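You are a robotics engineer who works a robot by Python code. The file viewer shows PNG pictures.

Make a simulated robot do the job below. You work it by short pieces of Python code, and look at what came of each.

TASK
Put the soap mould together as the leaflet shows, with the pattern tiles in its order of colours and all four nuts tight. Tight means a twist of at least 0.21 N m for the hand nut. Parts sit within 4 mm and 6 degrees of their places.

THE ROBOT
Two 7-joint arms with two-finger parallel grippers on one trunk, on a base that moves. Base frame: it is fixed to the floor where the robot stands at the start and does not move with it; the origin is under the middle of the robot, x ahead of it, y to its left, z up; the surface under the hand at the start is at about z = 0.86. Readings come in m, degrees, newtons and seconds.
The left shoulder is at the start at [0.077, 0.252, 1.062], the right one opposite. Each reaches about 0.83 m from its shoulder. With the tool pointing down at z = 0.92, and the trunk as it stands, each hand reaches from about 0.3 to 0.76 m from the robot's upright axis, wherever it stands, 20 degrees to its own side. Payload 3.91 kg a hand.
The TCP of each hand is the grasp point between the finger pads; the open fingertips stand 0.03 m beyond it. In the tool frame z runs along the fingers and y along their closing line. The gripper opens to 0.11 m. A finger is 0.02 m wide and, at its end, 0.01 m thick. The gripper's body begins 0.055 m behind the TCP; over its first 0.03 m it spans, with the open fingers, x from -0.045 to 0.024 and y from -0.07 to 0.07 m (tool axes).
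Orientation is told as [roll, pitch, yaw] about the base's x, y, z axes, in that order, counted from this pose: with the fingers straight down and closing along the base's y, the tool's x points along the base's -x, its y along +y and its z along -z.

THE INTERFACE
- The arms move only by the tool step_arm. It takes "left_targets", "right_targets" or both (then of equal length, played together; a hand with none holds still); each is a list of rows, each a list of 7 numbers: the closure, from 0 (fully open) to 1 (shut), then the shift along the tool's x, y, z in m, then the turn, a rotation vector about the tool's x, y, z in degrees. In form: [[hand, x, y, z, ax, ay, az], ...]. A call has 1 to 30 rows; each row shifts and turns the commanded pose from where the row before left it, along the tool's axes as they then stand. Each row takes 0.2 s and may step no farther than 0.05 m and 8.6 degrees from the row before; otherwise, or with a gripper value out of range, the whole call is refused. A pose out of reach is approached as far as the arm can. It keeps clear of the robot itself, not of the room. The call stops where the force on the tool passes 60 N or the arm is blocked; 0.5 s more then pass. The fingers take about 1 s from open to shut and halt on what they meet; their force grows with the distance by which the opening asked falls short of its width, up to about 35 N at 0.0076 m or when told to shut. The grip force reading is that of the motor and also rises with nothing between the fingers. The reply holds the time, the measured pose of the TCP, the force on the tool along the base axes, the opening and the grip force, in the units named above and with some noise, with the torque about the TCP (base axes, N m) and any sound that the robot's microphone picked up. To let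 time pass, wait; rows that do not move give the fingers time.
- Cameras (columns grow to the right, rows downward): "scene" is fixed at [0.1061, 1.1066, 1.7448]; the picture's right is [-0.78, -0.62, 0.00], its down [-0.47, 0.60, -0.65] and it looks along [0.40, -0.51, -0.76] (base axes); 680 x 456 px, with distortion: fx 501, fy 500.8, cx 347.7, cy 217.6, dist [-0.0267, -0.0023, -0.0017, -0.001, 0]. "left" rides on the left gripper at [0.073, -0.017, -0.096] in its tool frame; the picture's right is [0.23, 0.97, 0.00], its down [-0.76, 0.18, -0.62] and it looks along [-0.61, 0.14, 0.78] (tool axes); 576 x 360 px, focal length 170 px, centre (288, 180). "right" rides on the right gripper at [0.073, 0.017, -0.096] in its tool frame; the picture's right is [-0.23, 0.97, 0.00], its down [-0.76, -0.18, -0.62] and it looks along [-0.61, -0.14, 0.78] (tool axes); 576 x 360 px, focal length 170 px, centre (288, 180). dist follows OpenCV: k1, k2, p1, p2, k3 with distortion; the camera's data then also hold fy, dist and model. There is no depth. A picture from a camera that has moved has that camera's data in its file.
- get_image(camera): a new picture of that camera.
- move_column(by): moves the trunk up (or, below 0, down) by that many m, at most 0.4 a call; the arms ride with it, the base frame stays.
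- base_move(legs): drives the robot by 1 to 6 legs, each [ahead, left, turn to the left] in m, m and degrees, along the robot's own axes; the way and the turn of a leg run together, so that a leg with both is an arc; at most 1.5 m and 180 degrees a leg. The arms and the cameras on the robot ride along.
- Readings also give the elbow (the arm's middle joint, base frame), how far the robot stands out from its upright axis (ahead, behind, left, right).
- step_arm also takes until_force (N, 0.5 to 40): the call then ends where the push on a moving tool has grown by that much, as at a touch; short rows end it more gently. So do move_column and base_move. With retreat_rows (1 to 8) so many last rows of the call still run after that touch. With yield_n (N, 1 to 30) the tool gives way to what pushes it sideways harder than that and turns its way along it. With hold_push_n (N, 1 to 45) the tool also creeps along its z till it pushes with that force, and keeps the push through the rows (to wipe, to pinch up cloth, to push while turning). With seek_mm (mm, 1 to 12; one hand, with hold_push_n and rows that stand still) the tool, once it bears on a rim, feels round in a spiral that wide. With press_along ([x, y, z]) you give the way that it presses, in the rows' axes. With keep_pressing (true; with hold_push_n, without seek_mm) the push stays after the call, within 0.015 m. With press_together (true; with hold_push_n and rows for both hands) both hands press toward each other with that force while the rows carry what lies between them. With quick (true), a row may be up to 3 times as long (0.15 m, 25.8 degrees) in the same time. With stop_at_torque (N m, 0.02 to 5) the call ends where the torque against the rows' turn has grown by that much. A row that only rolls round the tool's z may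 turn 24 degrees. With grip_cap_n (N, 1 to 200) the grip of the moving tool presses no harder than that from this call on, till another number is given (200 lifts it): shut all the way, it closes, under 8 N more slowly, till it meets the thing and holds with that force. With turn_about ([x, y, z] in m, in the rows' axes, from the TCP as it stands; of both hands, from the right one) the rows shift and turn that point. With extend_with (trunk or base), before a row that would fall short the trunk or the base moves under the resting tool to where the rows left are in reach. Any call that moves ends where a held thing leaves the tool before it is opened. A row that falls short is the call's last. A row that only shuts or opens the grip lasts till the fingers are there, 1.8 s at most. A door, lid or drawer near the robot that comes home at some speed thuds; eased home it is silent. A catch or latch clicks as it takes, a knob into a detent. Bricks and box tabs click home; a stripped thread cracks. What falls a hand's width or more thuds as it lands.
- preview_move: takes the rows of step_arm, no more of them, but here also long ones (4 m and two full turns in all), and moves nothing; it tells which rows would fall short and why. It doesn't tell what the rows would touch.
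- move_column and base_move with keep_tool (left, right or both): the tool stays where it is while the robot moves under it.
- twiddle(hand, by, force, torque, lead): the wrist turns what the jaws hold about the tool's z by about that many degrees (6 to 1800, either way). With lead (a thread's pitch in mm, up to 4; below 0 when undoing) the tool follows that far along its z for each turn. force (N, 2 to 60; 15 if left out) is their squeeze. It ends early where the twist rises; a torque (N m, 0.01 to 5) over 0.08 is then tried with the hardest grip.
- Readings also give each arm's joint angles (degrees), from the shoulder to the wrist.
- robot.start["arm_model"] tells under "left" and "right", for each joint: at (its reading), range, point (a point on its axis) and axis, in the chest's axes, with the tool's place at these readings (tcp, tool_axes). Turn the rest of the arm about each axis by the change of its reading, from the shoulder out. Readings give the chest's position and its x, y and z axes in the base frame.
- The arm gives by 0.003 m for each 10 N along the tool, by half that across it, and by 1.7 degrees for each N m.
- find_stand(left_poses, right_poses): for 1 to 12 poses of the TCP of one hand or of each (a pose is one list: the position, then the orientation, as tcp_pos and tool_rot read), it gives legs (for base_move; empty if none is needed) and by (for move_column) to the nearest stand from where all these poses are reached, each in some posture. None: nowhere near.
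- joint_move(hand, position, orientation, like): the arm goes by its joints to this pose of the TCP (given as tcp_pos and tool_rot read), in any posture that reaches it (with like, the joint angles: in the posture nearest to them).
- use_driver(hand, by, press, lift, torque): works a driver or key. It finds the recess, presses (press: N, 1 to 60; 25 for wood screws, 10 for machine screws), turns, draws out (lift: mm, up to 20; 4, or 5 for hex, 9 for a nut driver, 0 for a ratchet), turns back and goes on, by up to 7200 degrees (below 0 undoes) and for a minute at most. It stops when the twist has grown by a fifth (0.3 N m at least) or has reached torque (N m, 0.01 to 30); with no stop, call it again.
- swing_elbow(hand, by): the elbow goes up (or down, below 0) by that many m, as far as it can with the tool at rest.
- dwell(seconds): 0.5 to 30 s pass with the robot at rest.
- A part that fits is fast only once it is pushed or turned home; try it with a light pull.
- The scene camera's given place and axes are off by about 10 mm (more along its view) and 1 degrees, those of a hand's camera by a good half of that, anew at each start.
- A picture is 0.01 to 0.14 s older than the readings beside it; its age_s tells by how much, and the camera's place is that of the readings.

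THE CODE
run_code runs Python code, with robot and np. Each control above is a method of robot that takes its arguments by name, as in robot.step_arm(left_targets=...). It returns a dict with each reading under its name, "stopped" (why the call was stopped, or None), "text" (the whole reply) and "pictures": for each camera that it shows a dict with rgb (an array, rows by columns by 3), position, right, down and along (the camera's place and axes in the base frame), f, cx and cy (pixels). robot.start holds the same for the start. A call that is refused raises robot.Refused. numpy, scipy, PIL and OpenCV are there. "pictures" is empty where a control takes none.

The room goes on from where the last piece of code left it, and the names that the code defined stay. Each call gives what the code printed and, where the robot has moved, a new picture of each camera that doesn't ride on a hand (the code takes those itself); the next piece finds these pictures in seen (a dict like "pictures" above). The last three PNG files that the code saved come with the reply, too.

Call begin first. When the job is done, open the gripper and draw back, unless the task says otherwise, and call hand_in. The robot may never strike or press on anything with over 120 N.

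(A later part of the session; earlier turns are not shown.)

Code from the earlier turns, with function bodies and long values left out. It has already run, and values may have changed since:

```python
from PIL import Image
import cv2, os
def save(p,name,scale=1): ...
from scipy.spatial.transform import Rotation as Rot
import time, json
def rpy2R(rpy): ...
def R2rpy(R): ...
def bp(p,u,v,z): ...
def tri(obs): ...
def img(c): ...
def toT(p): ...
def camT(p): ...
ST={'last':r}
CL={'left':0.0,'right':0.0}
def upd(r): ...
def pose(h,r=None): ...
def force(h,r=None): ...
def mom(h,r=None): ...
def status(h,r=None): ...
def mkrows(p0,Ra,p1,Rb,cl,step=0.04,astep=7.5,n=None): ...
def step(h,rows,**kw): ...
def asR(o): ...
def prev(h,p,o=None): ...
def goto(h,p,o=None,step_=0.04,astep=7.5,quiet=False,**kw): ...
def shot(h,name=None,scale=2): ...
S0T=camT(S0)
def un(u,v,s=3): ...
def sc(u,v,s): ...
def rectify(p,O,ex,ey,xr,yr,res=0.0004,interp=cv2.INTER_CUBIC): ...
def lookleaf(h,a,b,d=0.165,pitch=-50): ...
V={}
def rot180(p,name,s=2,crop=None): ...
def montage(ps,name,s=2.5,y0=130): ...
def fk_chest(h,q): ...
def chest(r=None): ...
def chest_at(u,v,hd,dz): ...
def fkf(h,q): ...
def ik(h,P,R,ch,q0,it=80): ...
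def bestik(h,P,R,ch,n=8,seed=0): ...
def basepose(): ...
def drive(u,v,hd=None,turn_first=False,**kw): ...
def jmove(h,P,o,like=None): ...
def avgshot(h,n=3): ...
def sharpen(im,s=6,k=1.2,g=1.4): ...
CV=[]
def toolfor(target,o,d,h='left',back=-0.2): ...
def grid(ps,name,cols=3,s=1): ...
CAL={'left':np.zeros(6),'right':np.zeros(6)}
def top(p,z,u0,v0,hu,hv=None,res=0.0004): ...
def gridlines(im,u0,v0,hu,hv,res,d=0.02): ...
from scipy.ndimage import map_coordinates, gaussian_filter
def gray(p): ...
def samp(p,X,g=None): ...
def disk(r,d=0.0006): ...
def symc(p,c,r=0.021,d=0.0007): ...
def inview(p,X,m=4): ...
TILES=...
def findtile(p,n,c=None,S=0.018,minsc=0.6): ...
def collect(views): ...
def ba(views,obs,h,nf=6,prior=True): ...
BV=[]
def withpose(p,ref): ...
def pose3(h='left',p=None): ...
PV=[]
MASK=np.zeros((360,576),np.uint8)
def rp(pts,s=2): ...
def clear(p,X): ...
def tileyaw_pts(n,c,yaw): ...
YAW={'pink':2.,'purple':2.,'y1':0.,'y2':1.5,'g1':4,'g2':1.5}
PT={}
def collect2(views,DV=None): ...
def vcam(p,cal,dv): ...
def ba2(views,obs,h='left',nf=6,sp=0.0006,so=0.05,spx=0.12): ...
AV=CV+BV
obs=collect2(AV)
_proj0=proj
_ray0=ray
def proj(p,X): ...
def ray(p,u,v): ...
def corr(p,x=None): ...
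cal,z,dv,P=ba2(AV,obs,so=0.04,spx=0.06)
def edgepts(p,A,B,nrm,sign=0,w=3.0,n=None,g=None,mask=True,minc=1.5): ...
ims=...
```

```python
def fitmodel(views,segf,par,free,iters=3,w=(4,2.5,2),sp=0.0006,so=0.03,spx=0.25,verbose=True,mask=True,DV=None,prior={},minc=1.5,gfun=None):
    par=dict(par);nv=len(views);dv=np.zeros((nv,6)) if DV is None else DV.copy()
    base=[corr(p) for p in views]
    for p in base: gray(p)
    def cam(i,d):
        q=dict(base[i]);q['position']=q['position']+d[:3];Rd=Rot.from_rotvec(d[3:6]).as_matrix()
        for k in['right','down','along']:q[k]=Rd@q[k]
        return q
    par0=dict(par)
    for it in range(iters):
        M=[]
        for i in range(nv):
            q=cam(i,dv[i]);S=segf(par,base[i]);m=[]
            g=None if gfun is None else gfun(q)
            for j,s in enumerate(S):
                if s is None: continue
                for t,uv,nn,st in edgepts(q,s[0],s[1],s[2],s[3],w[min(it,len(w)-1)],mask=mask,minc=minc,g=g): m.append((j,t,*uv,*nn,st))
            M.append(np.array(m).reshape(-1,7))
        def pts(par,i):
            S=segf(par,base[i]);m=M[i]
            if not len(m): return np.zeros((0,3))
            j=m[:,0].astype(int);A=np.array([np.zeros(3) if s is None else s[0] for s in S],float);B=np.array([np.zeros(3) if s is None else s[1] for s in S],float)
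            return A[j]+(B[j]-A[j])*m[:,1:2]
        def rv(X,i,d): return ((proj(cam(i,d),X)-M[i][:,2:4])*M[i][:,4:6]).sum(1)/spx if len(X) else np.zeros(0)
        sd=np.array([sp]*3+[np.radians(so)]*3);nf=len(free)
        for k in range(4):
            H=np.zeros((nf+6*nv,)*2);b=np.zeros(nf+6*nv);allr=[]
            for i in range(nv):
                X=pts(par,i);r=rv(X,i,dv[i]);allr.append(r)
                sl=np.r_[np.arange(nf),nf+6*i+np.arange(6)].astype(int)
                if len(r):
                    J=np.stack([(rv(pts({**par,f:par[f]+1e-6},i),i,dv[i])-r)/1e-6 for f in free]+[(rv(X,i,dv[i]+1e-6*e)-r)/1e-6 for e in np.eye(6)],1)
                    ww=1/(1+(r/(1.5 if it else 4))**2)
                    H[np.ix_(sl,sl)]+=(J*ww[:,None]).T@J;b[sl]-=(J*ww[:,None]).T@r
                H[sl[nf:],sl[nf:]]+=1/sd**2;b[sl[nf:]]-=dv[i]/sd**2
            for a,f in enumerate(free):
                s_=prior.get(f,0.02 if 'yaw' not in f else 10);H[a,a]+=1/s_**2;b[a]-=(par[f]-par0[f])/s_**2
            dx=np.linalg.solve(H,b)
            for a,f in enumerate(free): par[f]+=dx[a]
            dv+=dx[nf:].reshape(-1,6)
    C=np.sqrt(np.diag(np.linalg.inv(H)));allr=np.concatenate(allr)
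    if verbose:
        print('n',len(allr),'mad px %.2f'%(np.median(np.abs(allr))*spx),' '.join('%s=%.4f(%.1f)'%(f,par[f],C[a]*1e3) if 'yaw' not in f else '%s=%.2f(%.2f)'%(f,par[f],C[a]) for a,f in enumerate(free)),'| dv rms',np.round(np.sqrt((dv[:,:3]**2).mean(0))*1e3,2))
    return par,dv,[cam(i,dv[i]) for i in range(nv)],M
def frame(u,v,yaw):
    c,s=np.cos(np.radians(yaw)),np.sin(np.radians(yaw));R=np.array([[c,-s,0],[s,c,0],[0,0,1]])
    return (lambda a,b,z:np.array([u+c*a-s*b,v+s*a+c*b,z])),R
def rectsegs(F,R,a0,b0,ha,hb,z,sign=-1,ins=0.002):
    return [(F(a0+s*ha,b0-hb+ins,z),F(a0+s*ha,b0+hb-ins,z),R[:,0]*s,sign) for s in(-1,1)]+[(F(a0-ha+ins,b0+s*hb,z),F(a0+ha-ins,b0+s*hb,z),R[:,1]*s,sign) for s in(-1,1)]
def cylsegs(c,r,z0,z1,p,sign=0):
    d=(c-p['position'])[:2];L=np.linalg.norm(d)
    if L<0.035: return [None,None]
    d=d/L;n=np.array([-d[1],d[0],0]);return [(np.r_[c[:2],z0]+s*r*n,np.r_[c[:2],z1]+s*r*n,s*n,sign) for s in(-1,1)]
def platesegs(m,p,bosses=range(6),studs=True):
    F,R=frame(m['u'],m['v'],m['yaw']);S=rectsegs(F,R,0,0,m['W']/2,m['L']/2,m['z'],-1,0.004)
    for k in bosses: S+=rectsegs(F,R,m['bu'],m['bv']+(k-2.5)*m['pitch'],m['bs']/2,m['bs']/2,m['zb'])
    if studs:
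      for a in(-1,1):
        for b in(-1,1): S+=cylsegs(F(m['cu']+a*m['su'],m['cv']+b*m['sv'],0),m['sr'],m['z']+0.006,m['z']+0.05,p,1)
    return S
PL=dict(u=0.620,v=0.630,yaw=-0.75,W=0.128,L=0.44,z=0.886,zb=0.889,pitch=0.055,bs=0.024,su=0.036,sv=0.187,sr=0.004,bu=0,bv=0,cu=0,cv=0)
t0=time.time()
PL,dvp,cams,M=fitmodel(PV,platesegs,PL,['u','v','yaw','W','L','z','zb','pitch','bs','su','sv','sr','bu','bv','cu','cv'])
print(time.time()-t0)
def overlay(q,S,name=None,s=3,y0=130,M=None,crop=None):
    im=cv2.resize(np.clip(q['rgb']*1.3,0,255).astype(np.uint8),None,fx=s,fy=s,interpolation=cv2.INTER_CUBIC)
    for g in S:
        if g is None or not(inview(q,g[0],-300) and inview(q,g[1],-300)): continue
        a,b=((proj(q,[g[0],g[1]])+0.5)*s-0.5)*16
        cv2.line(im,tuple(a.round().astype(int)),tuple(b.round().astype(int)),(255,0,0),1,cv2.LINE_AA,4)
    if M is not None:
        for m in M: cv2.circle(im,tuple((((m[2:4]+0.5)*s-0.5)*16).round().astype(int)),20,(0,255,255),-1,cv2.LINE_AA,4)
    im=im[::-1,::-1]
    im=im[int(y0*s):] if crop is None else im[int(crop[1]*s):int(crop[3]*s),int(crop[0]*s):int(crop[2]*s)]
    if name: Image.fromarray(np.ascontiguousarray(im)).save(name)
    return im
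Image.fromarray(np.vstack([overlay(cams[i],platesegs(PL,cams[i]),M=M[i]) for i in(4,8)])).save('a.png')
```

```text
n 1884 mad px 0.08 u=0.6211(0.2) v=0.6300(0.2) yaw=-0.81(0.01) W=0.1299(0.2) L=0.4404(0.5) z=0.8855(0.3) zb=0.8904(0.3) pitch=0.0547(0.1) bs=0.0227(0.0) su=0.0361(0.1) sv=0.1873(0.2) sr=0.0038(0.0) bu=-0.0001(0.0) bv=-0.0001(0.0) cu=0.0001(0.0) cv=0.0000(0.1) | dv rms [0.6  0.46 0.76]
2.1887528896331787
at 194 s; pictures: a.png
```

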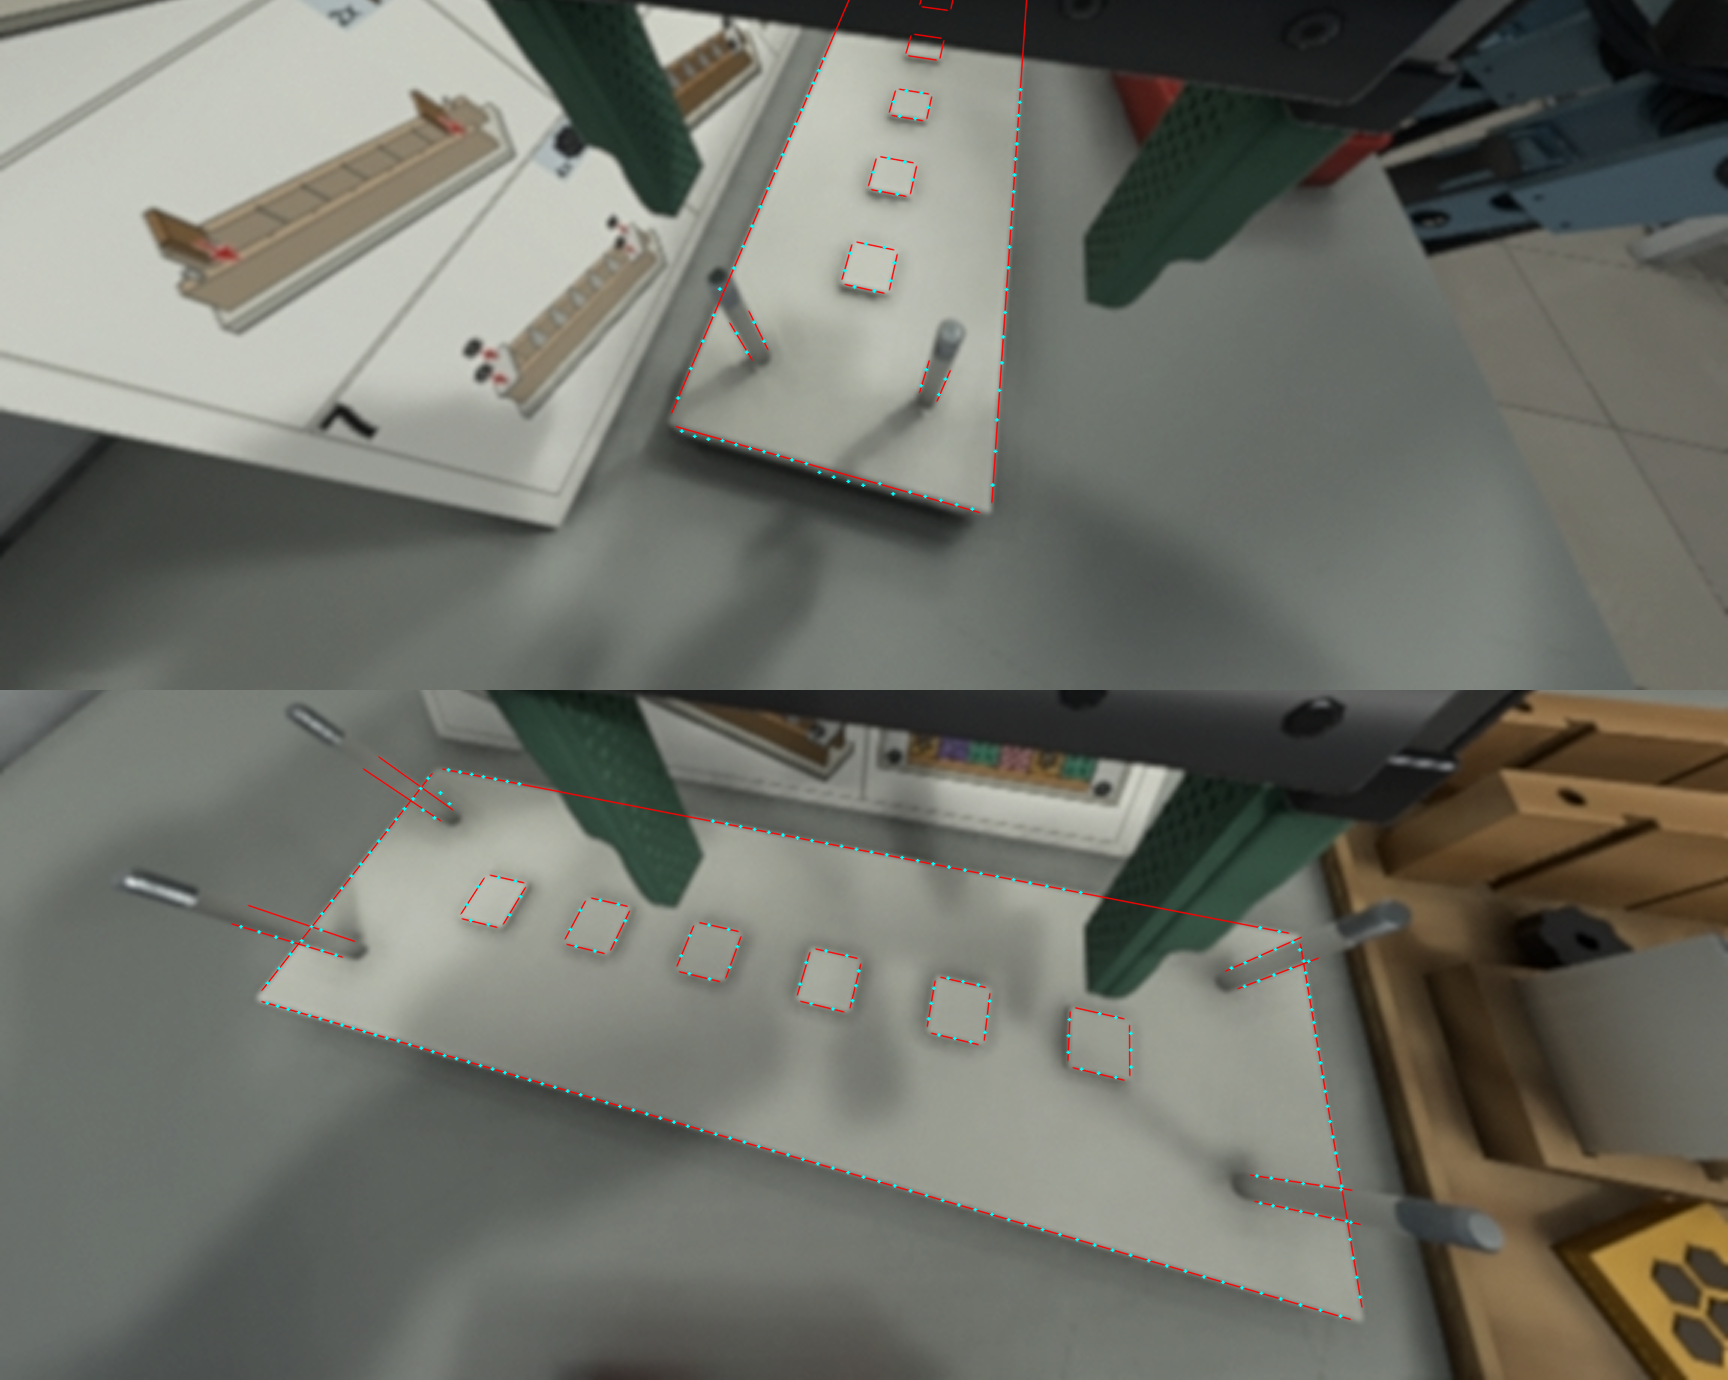

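```python
PL.update(bu=0,bv=0,cu=0,cv=0);PCAMS=cams
FP,RP=frame(PL['u'],PL['v'],PL['yaw'])
for (a,b),(u,v) in {(-1,-1):(1480,1231-690+390),(1,-1):(1397,915-690+390),(-1,1):(127,880-690+390),(1,1):(295,712-690+390)}.items():
    d=ray(cams[8],*un(u,v,3));o=cams[8]['position'];c=FP(a*PL['su'],b*PL['sv'],0);t=((c-o)[:2]@d[:2])/(d[:2]@d[:2]);print('stud top',o+t*d,c)
def tilesegs(m,p):
    F,R=frame(m['u'],m['v'],m['yaw']);return rectsegs(F,R,0,0,m['s']/2,m['s']/2,m['z'],0,0.003)
TM={}
for n in TILES:
    m=dict(u=TILES[n][0],v=TILES[n][1],z=0.8805,yaw=YAW[n]+(30 if n=='y1' else 0),s=0.051)
    TM[n]=fitmodel(AV,tilesegs,m,['u','v','yaw','s'],w=(2,1.5,1.5),DV=dv)[0]
def grip(h,cl,**kw):
    CL[h]=cl;r=step(h,[[cl,0,0,0,0,0,0]],**kw);return r
def rel(h,d,rv=(0,0,0),n=None,step_=0.04,astep=7.5,**kw):
    p0,Ra=pose(h);Rb=Rot.from_rotvec(np.radians(rv)).as_matrix()@Ra
    return step(h,mkrows(p0,Ra,p0+np.array(d),Rb,CL[h],step_,astep,n),**kw)
goto('left',[0.585,0.63,0.96],[0,0,-90],quiet=True)
grip('left',0.9);status('left')
goto('left',[0.585,0.63,0.925],[0,0,-90])
r=rel('left',[0,0,-0.016],step_=0.001,until_force=3);status('left');print(r['text'])
r=upd(robot.dwell(seconds=0.6));status('left')
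TQ=shot('left');rot180(TQ,'a.png',2)
rel('left',[0,0,0.03]);status('left')
```

```text
stud top [0.5823 0.4432 0.9678] [0.5824 0.4432 0.    ]
stud top [0.654  0.4419 0.9678] [0.6546 0.4422 0.    ]
stud top [0.5874 0.8178 0.9677] [0.5877 0.8178 0.    ]
stud top [0.6595 0.8169 0.9679] [0.6599 0.8168 0.    ]
n 924 mad px 0.12 u=0.4988(0.1) v=0.3118(0.1) yaw=1.96(0.04) s=0.0500(0.0) | dv rms [0.66 0.59 0.5 ]
n 913 mad px 0.07 u=0.5010(0.1) v=0.2421(0.1) yaw=1.88(0.05) s=0.0502(0.0) | dv rms [0.66 0.51 0.51]
n 807 mad px 0.06 u=0.5785(0.1) v=0.2982(0.1) yaw=29.70(0.05) s=0.0503(0.0) | dv rms [0.64 0.53 0.47]
n 370 mad px 0.09 u=0.5074(0.1) v=0.0329(0.2) yaw=1.93(0.08) s=0.0503(0.1) | dv rms [0.46 0.24 0.4 ]
n 255 mad px 0.11 u=0.5771(0.2) v=-0.0236(0.3) yaw=6.24(0.13) s=0.0507(0.1) | dv rms [0.38 0.21 0.37]
n 223 mad px 0.10 u=0.5097(0.2) v=-0.0368(0.3) yaw=1.97(0.12) s=0.0504(0.1) | dv rms [0.37 0.24 0.34]
left p [0.5847 0.6307 0.9583] rpy [ -0.2  -0.2 -90.3] F [-0.2  0.6 -0.9] M [0.   0.01 0.02] open 0.0112 gf 0.2 | stop: None t 198.3
left p [0.5828 0.6294 0.9256] rpy [  0.3  -0.1 -89.7] F [0.5 0.7 0. ] M [0.   0.   0.01] open 0.0112 gf 0.0 | stop: None t 199.0
left p [0.5863 0.6291 0.9168] rpy [  0.2  -0.1 -89.7] F [-0.4  0.6  1. ] M [0.02 0.03 0.01] open 0.0112 gf 0.1 | stop: stopped in row 11 (left hand): the force on the tool changed by as much as was asked; the commanded pose now lies on the row's line, as far along as the tool got t 201.7
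clock: 201.7
left_tcp_pos: [0.4375, 0.7403, 0.9168]
left_tool_rot: [0.2, -0.1, -77.3]
left_contact_force: [-0.5, 0.5, 1.0]
left_moment: [0.01, 0.03, 0.01]
left_opening: 0.0112
left_grasp_force: 0.1
left_joint angles: [101.1, 73.5, -89.8, 97.7, 85.4, -80.3, -50.1]
left_elbow: [0.1509, 0.8511, 1.158]
right_tcp_pos: [0.3691, -0.1429, 1.1479]
right_tool_rot: [0.0, -0.1, -17.7]
right_contact_force: [0.8, 0.0, -0.3]
right_moment: [0.0, -0.02, 0.03]
right_opening: 0.1101
right_grasp_force: 0.0
right_joint angles: [134.2, 71.1, -90.5, 103.0, 102.0, -108.4, 48.8]
right_elbow: [0.106, -0.2687, 1.2354]
left joints allow a turn about the tool's z of: [120.0, -220.0]
trunk travel left (down, up): [-0.442, 0.072]
robot x, y, heading: [-0.0464, 0.2973, -2.5]
stands out: [0.52, 0.28, 0.626, 0.623]
chest position: [-0.0121, 0.2963, 1.1901]
chest axes: [[0.9273, -0.043, -0.3718], [0.0463, 0.9989, 0.0], [0.3714, -0.0172, 0.9283]]
stops so far: 1
stopped in row 11 (left hand): the force on the tool changed by as much as was asked; the commanded pose now lies on the row's line, as far along as the tool got
left p [0.5846 0.6296 0.9172] rpy [  0.3  -0.1 -89.7] F [-0.9  0.3  0.8] M [-0.02  0.01  0.  ] open 0.0112 gf 0.1 | stop: None t 202.3
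left p [0.5848 0.6295 0.9471] rpy [  0.3   0.2 -89.9] F [ 1.1 -0.2 -0.5] M [0.   0.01 0.02] open 0.0112 gf 0.1 | stop: None t 203.0
at 203 s; pictures: scene, a.png
```

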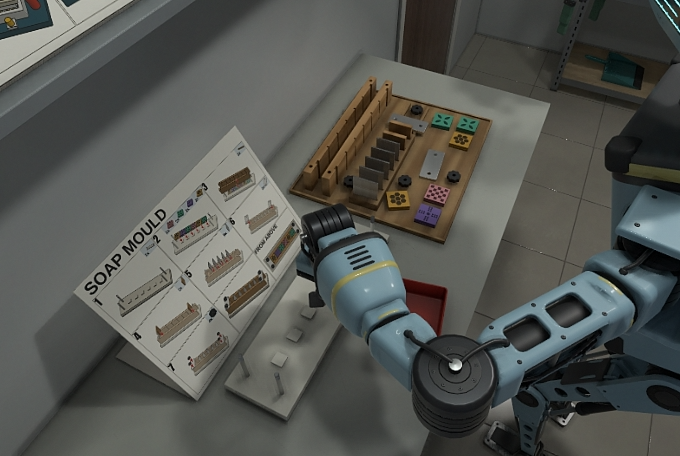

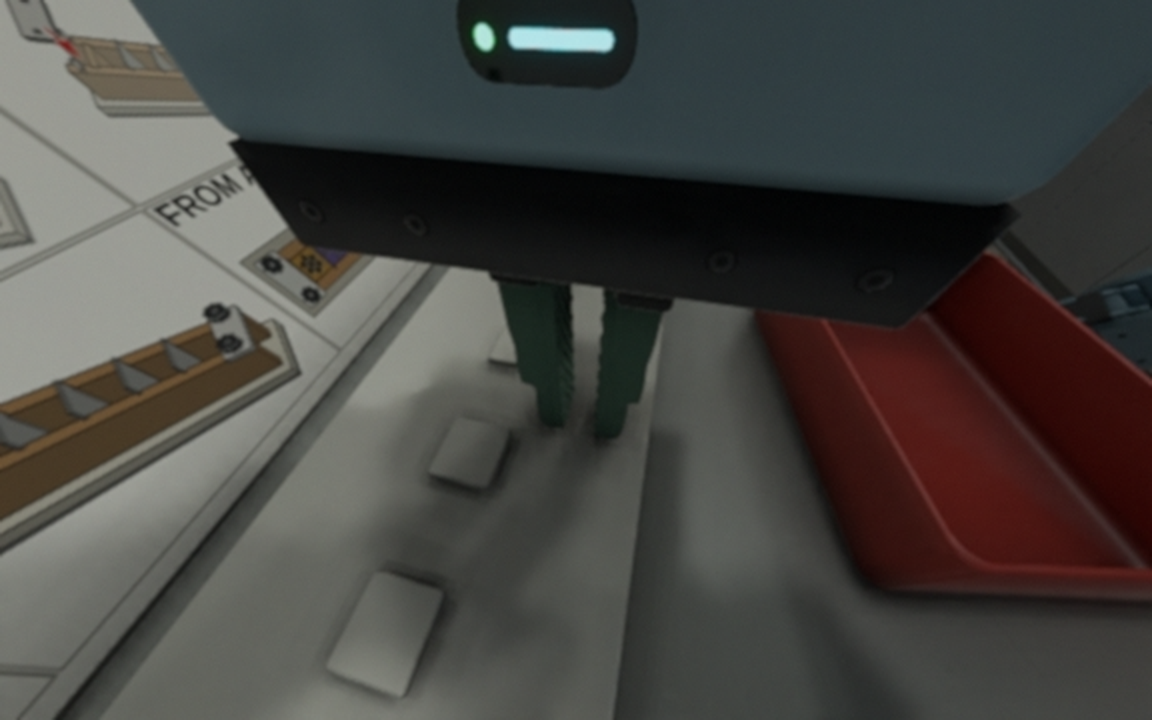

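```python
ALLV=CV+BV+PV
offs=np.array([p['R'].T@(p['position']-p['tcp']) for p in ALLV]);print(offs.mean(0),offs.std(0))
Rs=Rot.from_matrix([p['R'].T@np.stack([p['right'],p['down'],p['along']],1) for p in ALLV]);RCN=Rs.mean().as_matrix();print(RCN,np.degrees((Rs*Rs.mean().inv()).as_rotvec().std(0)))
OCN=offs.mean(0)
def handeye():
    x=CAL['left'];return OCN+RCN@x[:3],RCN@Rot.from_rotvec(x[3:6]).as_matrix()
OC,RC=handeye();print(OC)
def tcp_of(q):
    R=np.stack([q['right'],q['down'],q['along']],1)@RC.T;return q['position']-R@OC,R
def toolcam(p):
    q=dict(rgb=p['rgb'],position=OC,right=RC[:,0],down=RC[:,1],along=RC[:,2],f=170.,cx=287.5,cy=179.5);return q
def hull_mask(M,q,X,dil=2):
    uv=proj(q,X);h=cv2.convexHull(uv.astype(np.float32)).reshape(-1,2)
    m=np.zeros_like(M);cv2.fillPoly(m,[h.round().astype(np.int32)],1)
    if dil: m=cv2.dilate(m,np.ones((2*dil+1,)*2,np.uint8))
    M|=m
def box(xr,yr,zr): return np.array([[x,y,z] for x in xr for y in yr for z in zr])
BODY=np.zeros((360,576),np.uint8);cv2.fillPoly(BODY,[rp([(120,0),(228,142),(305,255),(900,332),(1022,215),(1152,100),(1152,0)])],1)
def handmask(opening):
    q=toolcam(TQ);M=BODY.copy();o=opening/2
    for s in(-1,1):
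        hull_mask(M,q,np.vstack([box([-0.0105,0.0105],[s*o,s*(o+0.0105)],[0.031]),box([-0.0105,0.0105],[s*o,s*(o+0.0105)],[0.0])]))
        hull_mask(M,q,np.vstack([box([-0.012,0.012],[s*o,s*(o+0.015)],[0.01]),box([-0.014,0.014],[s*o,s*(o+0.019)],[-0.04])]))
    return M
def showmask(p,M,name,s=2):
    im=np.clip(p['rgb']*1.5,0,255).astype(np.uint8);im=cv2.resize(im,None,fx=s,fy=s,interpolation=cv2.INTER_CUBIC)
    cs,_=cv2.findContours(cv2.resize(M,None,fx=s,fy=s,interpolation=cv2.INTER_NEAREST),cv2.RETR_LIST,cv2.CHAIN_APPROX_NONE);cv2.drawContours(im,cs,-1,(255,0,0),1)
    Image.fromarray(im[::-1,::-1].copy()).save(name)
Mq=handmask(0.0112);showmask(TQ,Mq,'a.png');showmask(PV[2],handmask(0.11),'b.png')
_,d_,c_,M_=fitmodel([TQ],platesegs,PL,[],mask=Mq)
print(tcp_of(c_[0])[0],R2rpy(tcp_of(c_[0])[1]),TQ['tcp'],d_)
```

```text
[ 0.073  -0.0171 -0.095 ] [0.001 0.001 0.001]
[[ 0.2275 -0.7615 -0.6069]
 [ 0.9738  0.1782  0.1415]
 [ 0.0004 -0.6231  0.7821]] [0.083  0.068  0.0783]
[ 0.0706 -0.0141 -0.0942]
n 46 mad px 0.24  | dv rms [0.52 0.8  1.04]
[0.5846 0.6295 0.9158] [  0.2036   0.0338 -89.6324] [0.5846 0.6296 0.9172] [[ 0.0005  0.0008 -0.001  -0.      0.0001 -0.    ]]
at 203 s; pictures: a.png, b.png
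```

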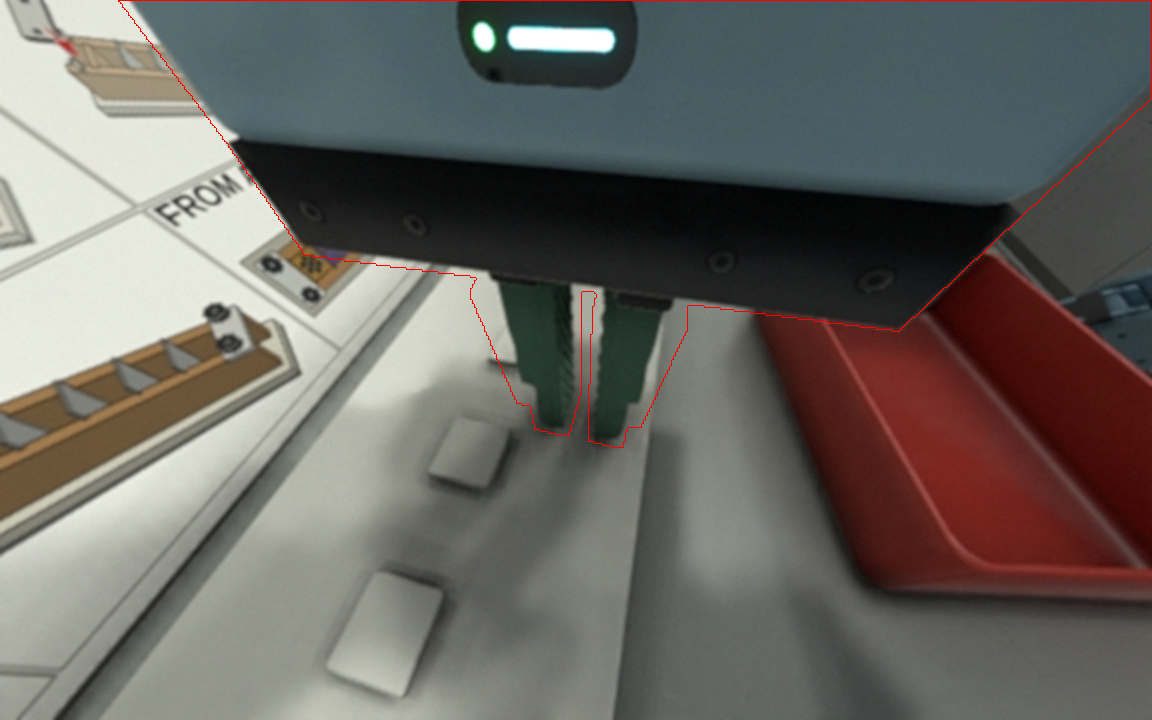

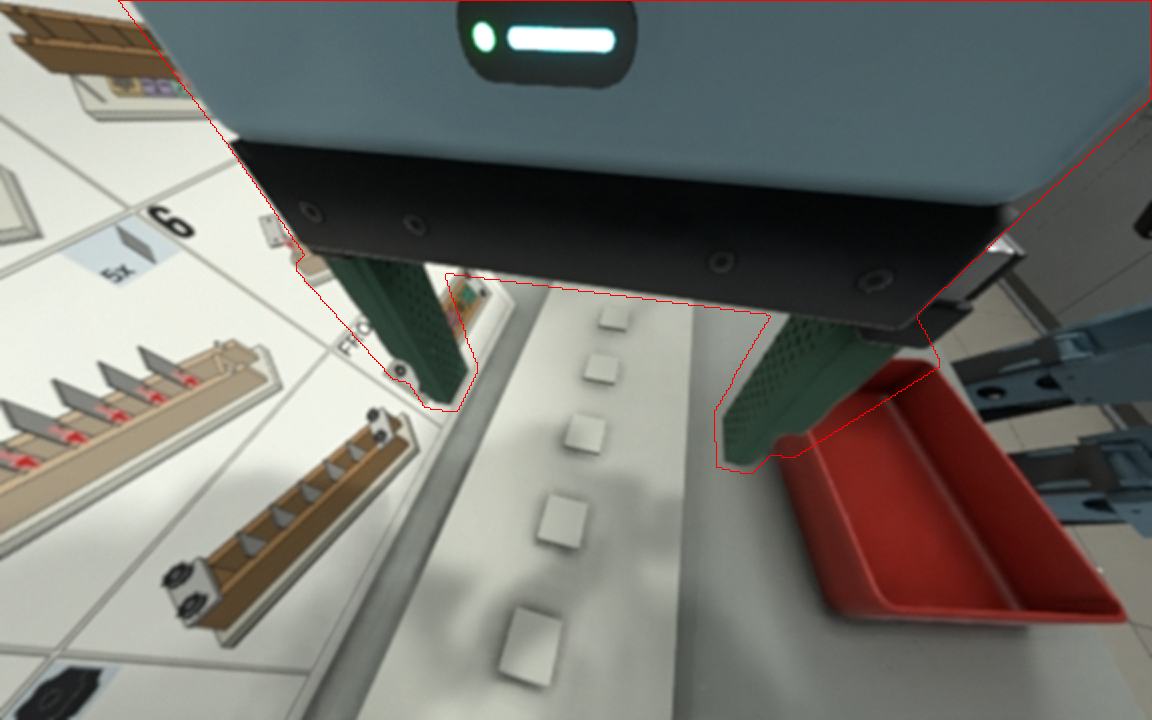

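```python
TIP=0.0303
print('shelf on right',bp(S0T,553,100,0.0),bp(S0T,660,120,0.0))
def opn(w): return float(np.clip(1-w/0.11,0,1))
def look(n=2,h='left',wait=0.5):
    upd(robot.dwell(seconds=wait))
    ps=[shot(h) for i in range(n)]
    p=dict(ps[-1]);p['rgb']=np.mean([q['rgb'] for q in ps],0).round().astype(np.uint8);p['open']=ST['last'][h+'_opening']
    # fuse the two independent pose readings (tcp reading and camera reading)
    Rc=Rot.from_matrix([np.stack([p['right'],p['down'],p['along']],1),p['R']@RCN]).mean().as_matrix()
    p['position']=0.5*(p['position']+p['tcp']+Rc@RCN.T@OCN);p['right'],p['down'],p['along']=Rc.T
    return p
def est(p): return tcp_of(corr(p))
def zoom(p,name,c=(292,215),hw=(130,85),s=5,g=1.4):
    im=Image.fromarray(np.clip(p['rgb']*g,0,255).astype(np.uint8)).rotate(180).crop((c[0]-hw[0],c[1]-hw[1],c[0]+hw[0],c[1]+hw[1]));im=im.resize((im.width*s,im.height*s),Image.BICUBIC)
    if name: im.save(name)
    return np.array(im)
def moveby(p_from,R_from,P,R,h='left',step_=0.04,astep=7.5,n=None,**kw):
    return step(h,mkrows(p_from,R_from,np.array(P),asR(R),CL[h],step_,astep,n),**kw)
goto('left',[0.585,0.60,1.03],[0,0,-90],quiet=True)
CL['left']=opn(0.060)
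t=TM['y1'];o=[0,0,t['yaw']-180]
goto('left',[t['u'],t['v'],1.03],o)
goto('left',[t['u'],t['v'],0.975],o)
p=look();zoom(p,'a.png',hw=(200,115),c=(288,245),s=4);print(est(p)[0],p['open'])
```

```text
shelf on right [ 0.312  -1.5829  0.    ] [-0.2642 -1.6663  0.    ]
left p [0.5771 0.2978 1.0303] rpy [  -0.2    0.  -150.6] F [ 0.3 -0.7 -1. ] M [-0.02 -0.04  0.01] open 0.0592 gf 0.0 | stop: None t 206.4
left p [0.5773 0.2976 0.9752] rpy [   0.1    0.1 -150. ] F [-0.9  0.2  0.4] M [ 0.01 -0.   -0.01] open 0.0592 gf 0.0 | stop: None t 207.4
[0.5771 0.298  0.9757] 0.0592
at 208 s; pictures: scene, a.png
```

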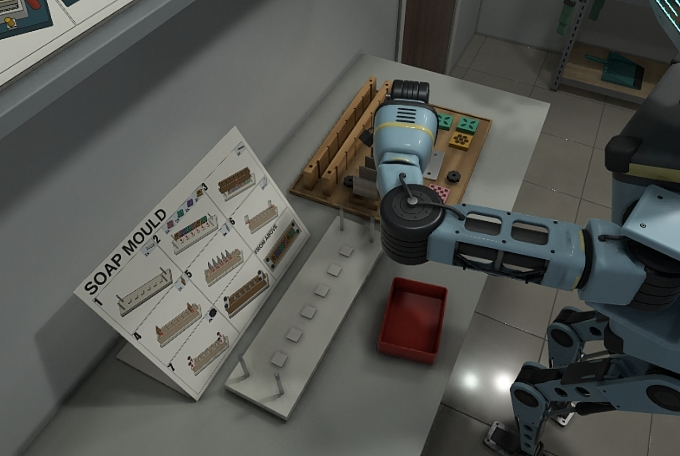

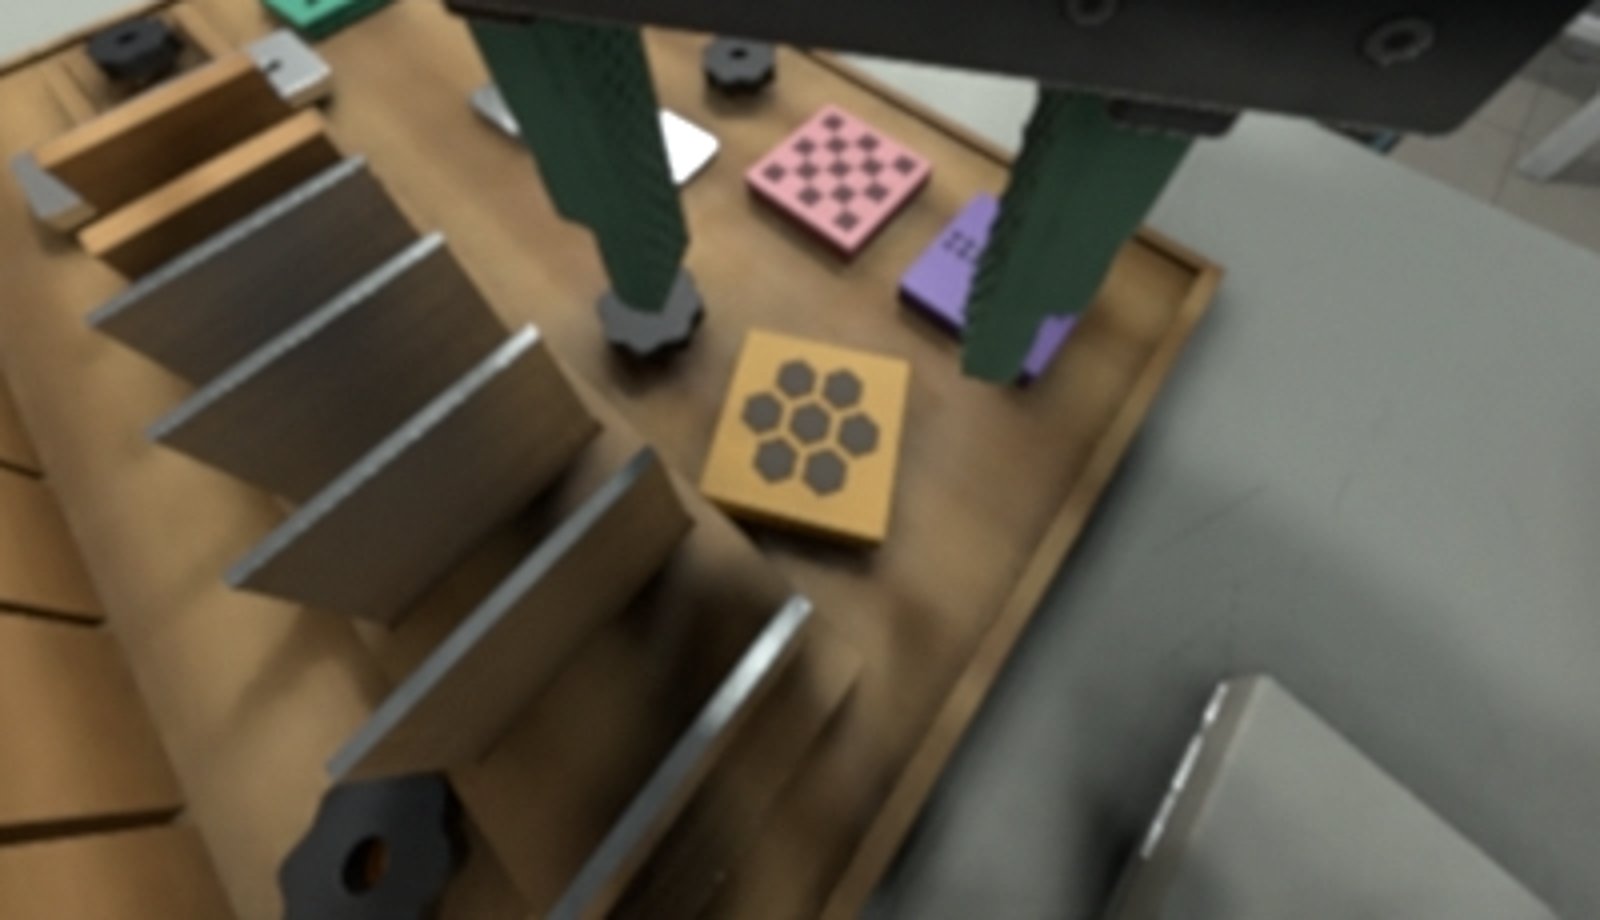

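```python
def zp(u,v,s=4,o=(88,130)): return un(u+o[0]*s,v+o[1]*s,s)
def rcam(p):
    return corr(p)
print(tri([(corr(p),*zp(803,602)),(rcam(V['t3']),*un(752,508+390,3))]))
print(tri([(corr(p),*zp(652,450)),(rcam(V['t3']),*un(853,474+390,3))]))
print(tri([(corr(p),*zp(333,770)),(rcam(V['t3']),*un(820,312+390,3))]))
print(tri([(corr(p),*zp(532,328)),(rcam(V['t3']),*un(950,452+390,3))]))
print(tri([(corr(p),*zp(230,580)),(rcam(V['t3']),*un(902,293+390,3))]))
```

```text
(array([0.6232, 0.3322, 0.9582]), [array([ 6.3, -1.2]), array([ 2.2, -4.5])])
(array([0.6244, 0.3002, 0.9587]), [array([ 5.5, -1.7]), array([ 1. , -4.5])])
(array([0.681 , 0.2996, 0.9495]), [array([ 6.4, -5. ]), array([-0.4, -2.7])])
(array([0.6242, 0.2682, 0.9594]), [array([ 3.2, -1. ]), array([ 0.1, -2.7])])
(array([0.6802, 0.2668, 0.953 ]), [array([ 5.4, -3.1]), array([-0.5, -2.3])])
at 208 s; pictures: none, as the robot has not moved
```

```python
b=corr(BV[-1])
for a,c in [((803,602),(321,522)),((652,450),(376,433)),((333,770),(258,414)),((230,580),(312,355))]:
    print(tri([(corr(p),*zp(*a)),(b,*un(*c,2))]))
for i in (14,17):
  for zz in (0.94,):
    im=gridlines(sharpen(top(corr(CV[i if i==14 else 1]),zz,0.66,0.22,0.07,0.16,0.00025),4,0.7,1.5),0.66,0.22,0.07,0.16,0.00025)
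    Image.fromarray(im).save(f'a{i}.png')
```

```text
(array([0.619 , 0.3336, 0.9449]), [array([-0.5, -0.5]), array([-0.3,  0.6])])
(array([0.62  , 0.2963, 0.9448]), [array([0.2, 0.2]), array([ 0.1, -0.3])])
(array([0.6788, 0.2995, 0.9464]), [array([-0.7, -0.7]), array([-0.2,  0.6])])
(array([0.6804, 0.2626, 0.9452]), [array([-0.3, -0.3]), array([-0. ,  0.2])])
at 208 s; pictures: a14.png, a17.png
```

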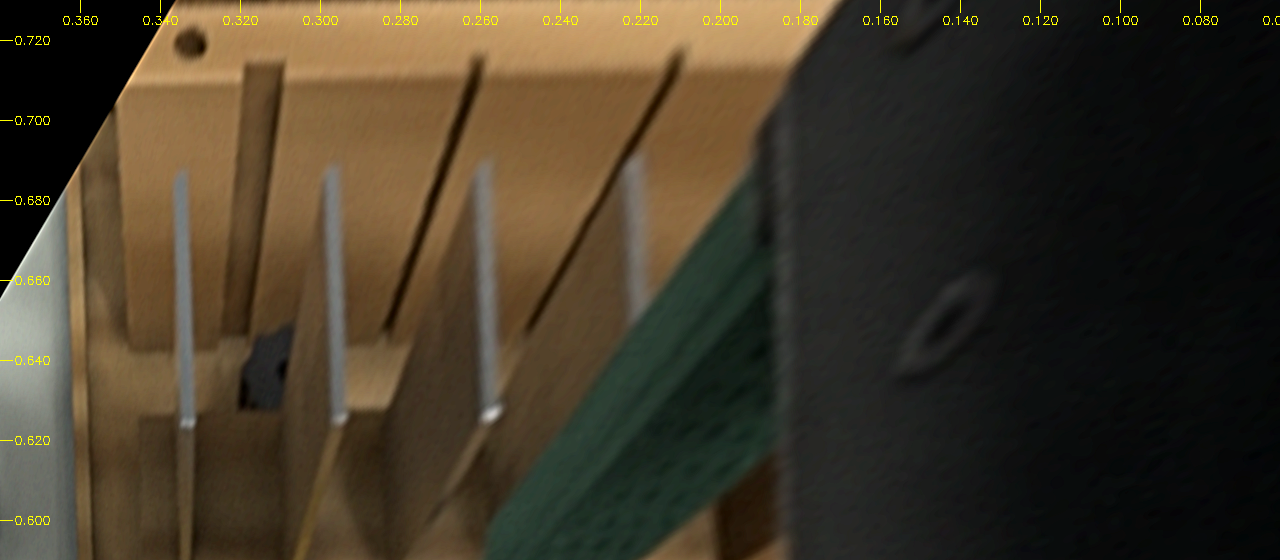

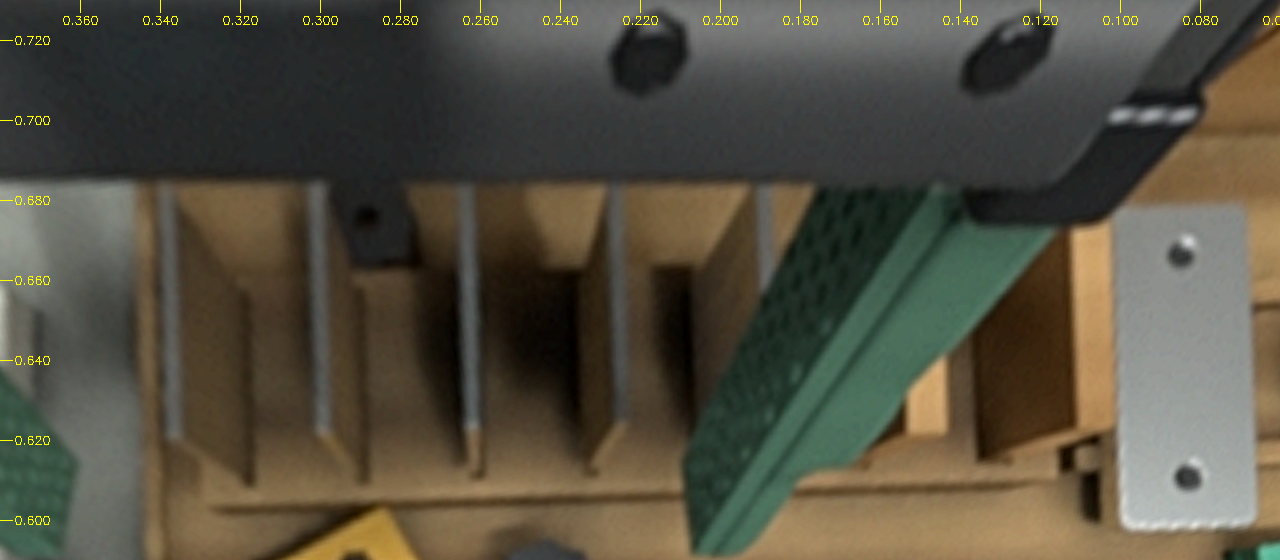

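```python
def tile_seen(p,n,c=None):
    q=corr(p);c=TILES[n] if c is None else c
    cc,e=symc(q,c,0.017);T,R=tcp_of(q);return cc,e,T,R
cc,e,T,R=tile_seen(p,'y1');print(cc,e,T)
r=moveby(T,R,[cc[0],cc[1],0.918],o,step_=0.015,until_force=5);status('left')
p=look();cc,e,T,R=tile_seen(p,'y1');print(cc,e,T,R2rpy(R));zoom(p,'a.png')
if not r['stopped']:
    r=moveby(T,R,[cc[0],cc[1],0.904],o,step_=0.004,until_force=4);status('left')
if not r['stopped']:
    r=rel('left',[0,0,-0.012],step_=0.001,until_force=3);status('left')
p=look();cc,e,T,R=tile_seen(p,'y1');print(cc,e,T,R2rpy(R));zoom(p,'b.png')
```

```text
[0.5794 0.2984 0.8805] 0.128809811375492 [0.5771 0.298  0.9757]
left p [0.581  0.2982 0.917 ] rpy [   0.    -0.1 -150.6] F [-0.3  0.1  0.3] M [ 0.01 -0.   -0.02] open 0.0592 gf 0.0 | stop: None t 210.7
[0.5793 0.2982 0.8805] 0.4229038300541014 [0.5797 0.2983 0.9159] [   0.0515   -0.0882 -150.5241]
left p [0.5806 0.2984 0.9046] rpy [   0.    -0.1 -150.6] F [-0.2 -0.1  0.1] M [-0.01 -0.02  0.02] open 0.0592 gf 0.0 | stop: None t 212.2
left p [0.58   0.2981 0.8977] rpy [   0.    -0.1 -150.6] F [0.2 0.1 0.7] M [-0.01  0.    0.06] open 0.0592 gf 0.1 | stop: stopped in row 11 (left hand): the force on the tool changed by as much as was asked; the commanded pose now lies on the row's line, as far along as the tool got t 214.8
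[0.5789 0.2979 0.8805] 0.5319780695185908 [0.5791 0.2984 0.8983] [  -0.0073   -0.0993 -150.4831]
at 215 s; pictures: scene, a.png, b.png
```

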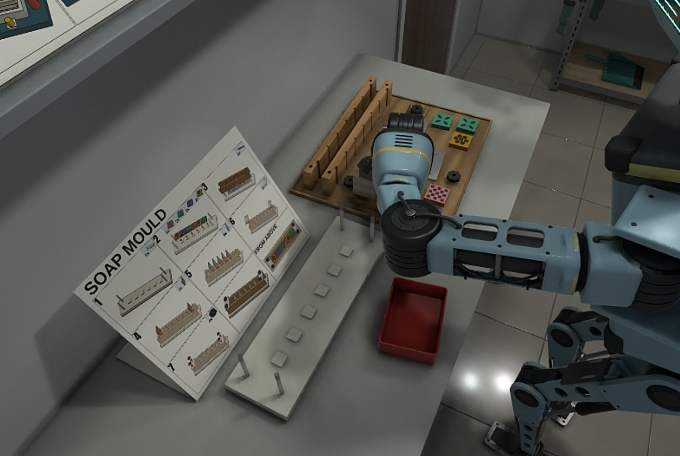

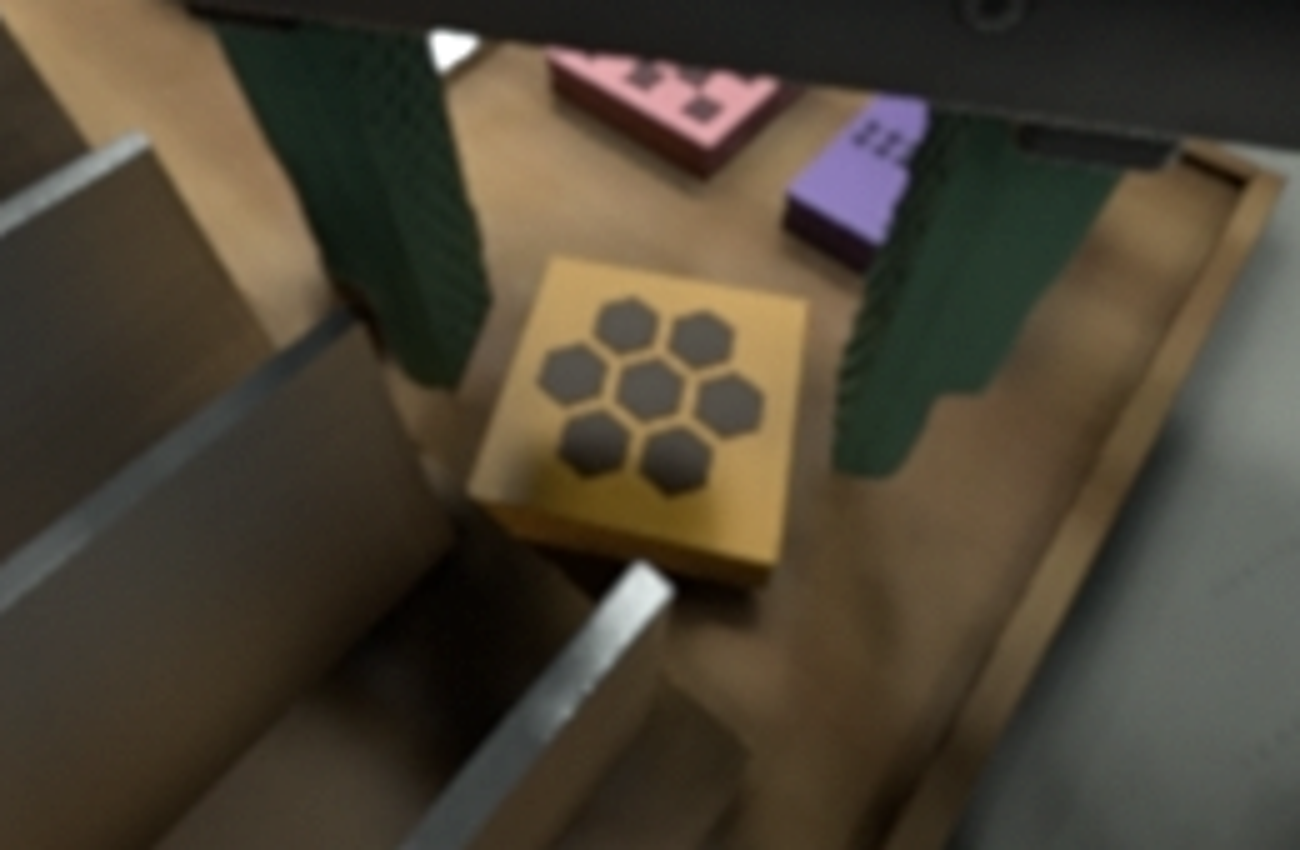

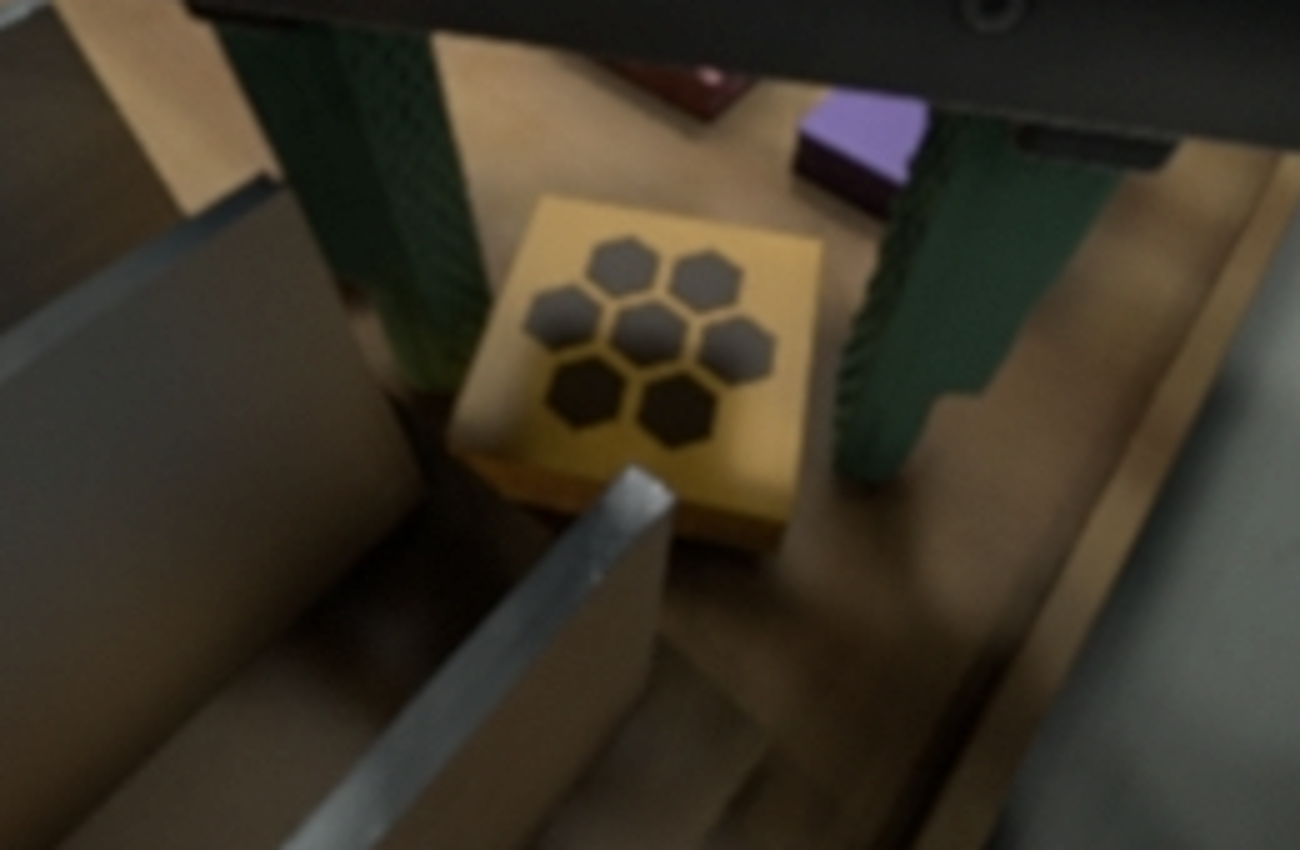

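```python
ZFLOOR=0.868
rel('left',[0,0,0.002]);grip('left',1.0);status('left')
p=look();Tg,Rg=est(p);print(Tg)
rel('left',[0,0,0.02],step_=0.007);rel('left',[0,0,0.11],step_=0.03);status('left')
p=look(3)
RTD=np.diag([1.,-1,-1])  # "hand-up" frame: x=tool x, y=-tool y, z=-tool z
def handview(p):
    return dict(rgb=p['rgb'],position=RTD@OC,right=RTD@RC[:,0],down=RTD@RC[:,1],along=RTD@RC[:,2],f=170.,cx=287.5,cy=179.5)
def satg(q):
    return gray(q)
def tile_in_hand(p,z0=-0.0198,verbose=True):
    q=handview(p)
    m=dict(u=0.,v=0.,z=z0,yaw=0.,s=0.0502)
    m,_,c,M=fitmodel([q],tilesegs,m,['u','v','z','yaw'],w=(3,2,1.5),sp=1e-7,so=1e-5,mask=BODY,prior={'z':0.0007},verbose=verbose)
    return m,c[0],M[0]
m,q,M=tile_in_hand(p);overlay(q,tilesegs(m,q),'a.png',s=6,M=M,crop=(190,140,400,280))
```

```text
left p [0.581  0.2994 0.9003] rpy [   0.    -0.1 -150.6] F [ 0.5 -0.1  0.2] M [-0.02  0.   -0.03] open 0.0492 gf 35.0 | stop: None t 217.1
[0.5799 0.2991 0.9002]
left p [0.5785 0.2991 1.0314] rpy [   0.     0.  -150.6] F [-0.5 -0.3 -0.2] M [ 0.01 -0.03 -0.01] open 0.0492 gf 34.9 | stop: None t 219.9
n 38 mad px 0.25 u=-0.0005(0.1) v=0.0002(0.1) z=-0.0204(0.2) yaw=-0.26(0.20) | dv rms [0. 0. 0.]
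at 220 s; pictures: scene, a.png
```

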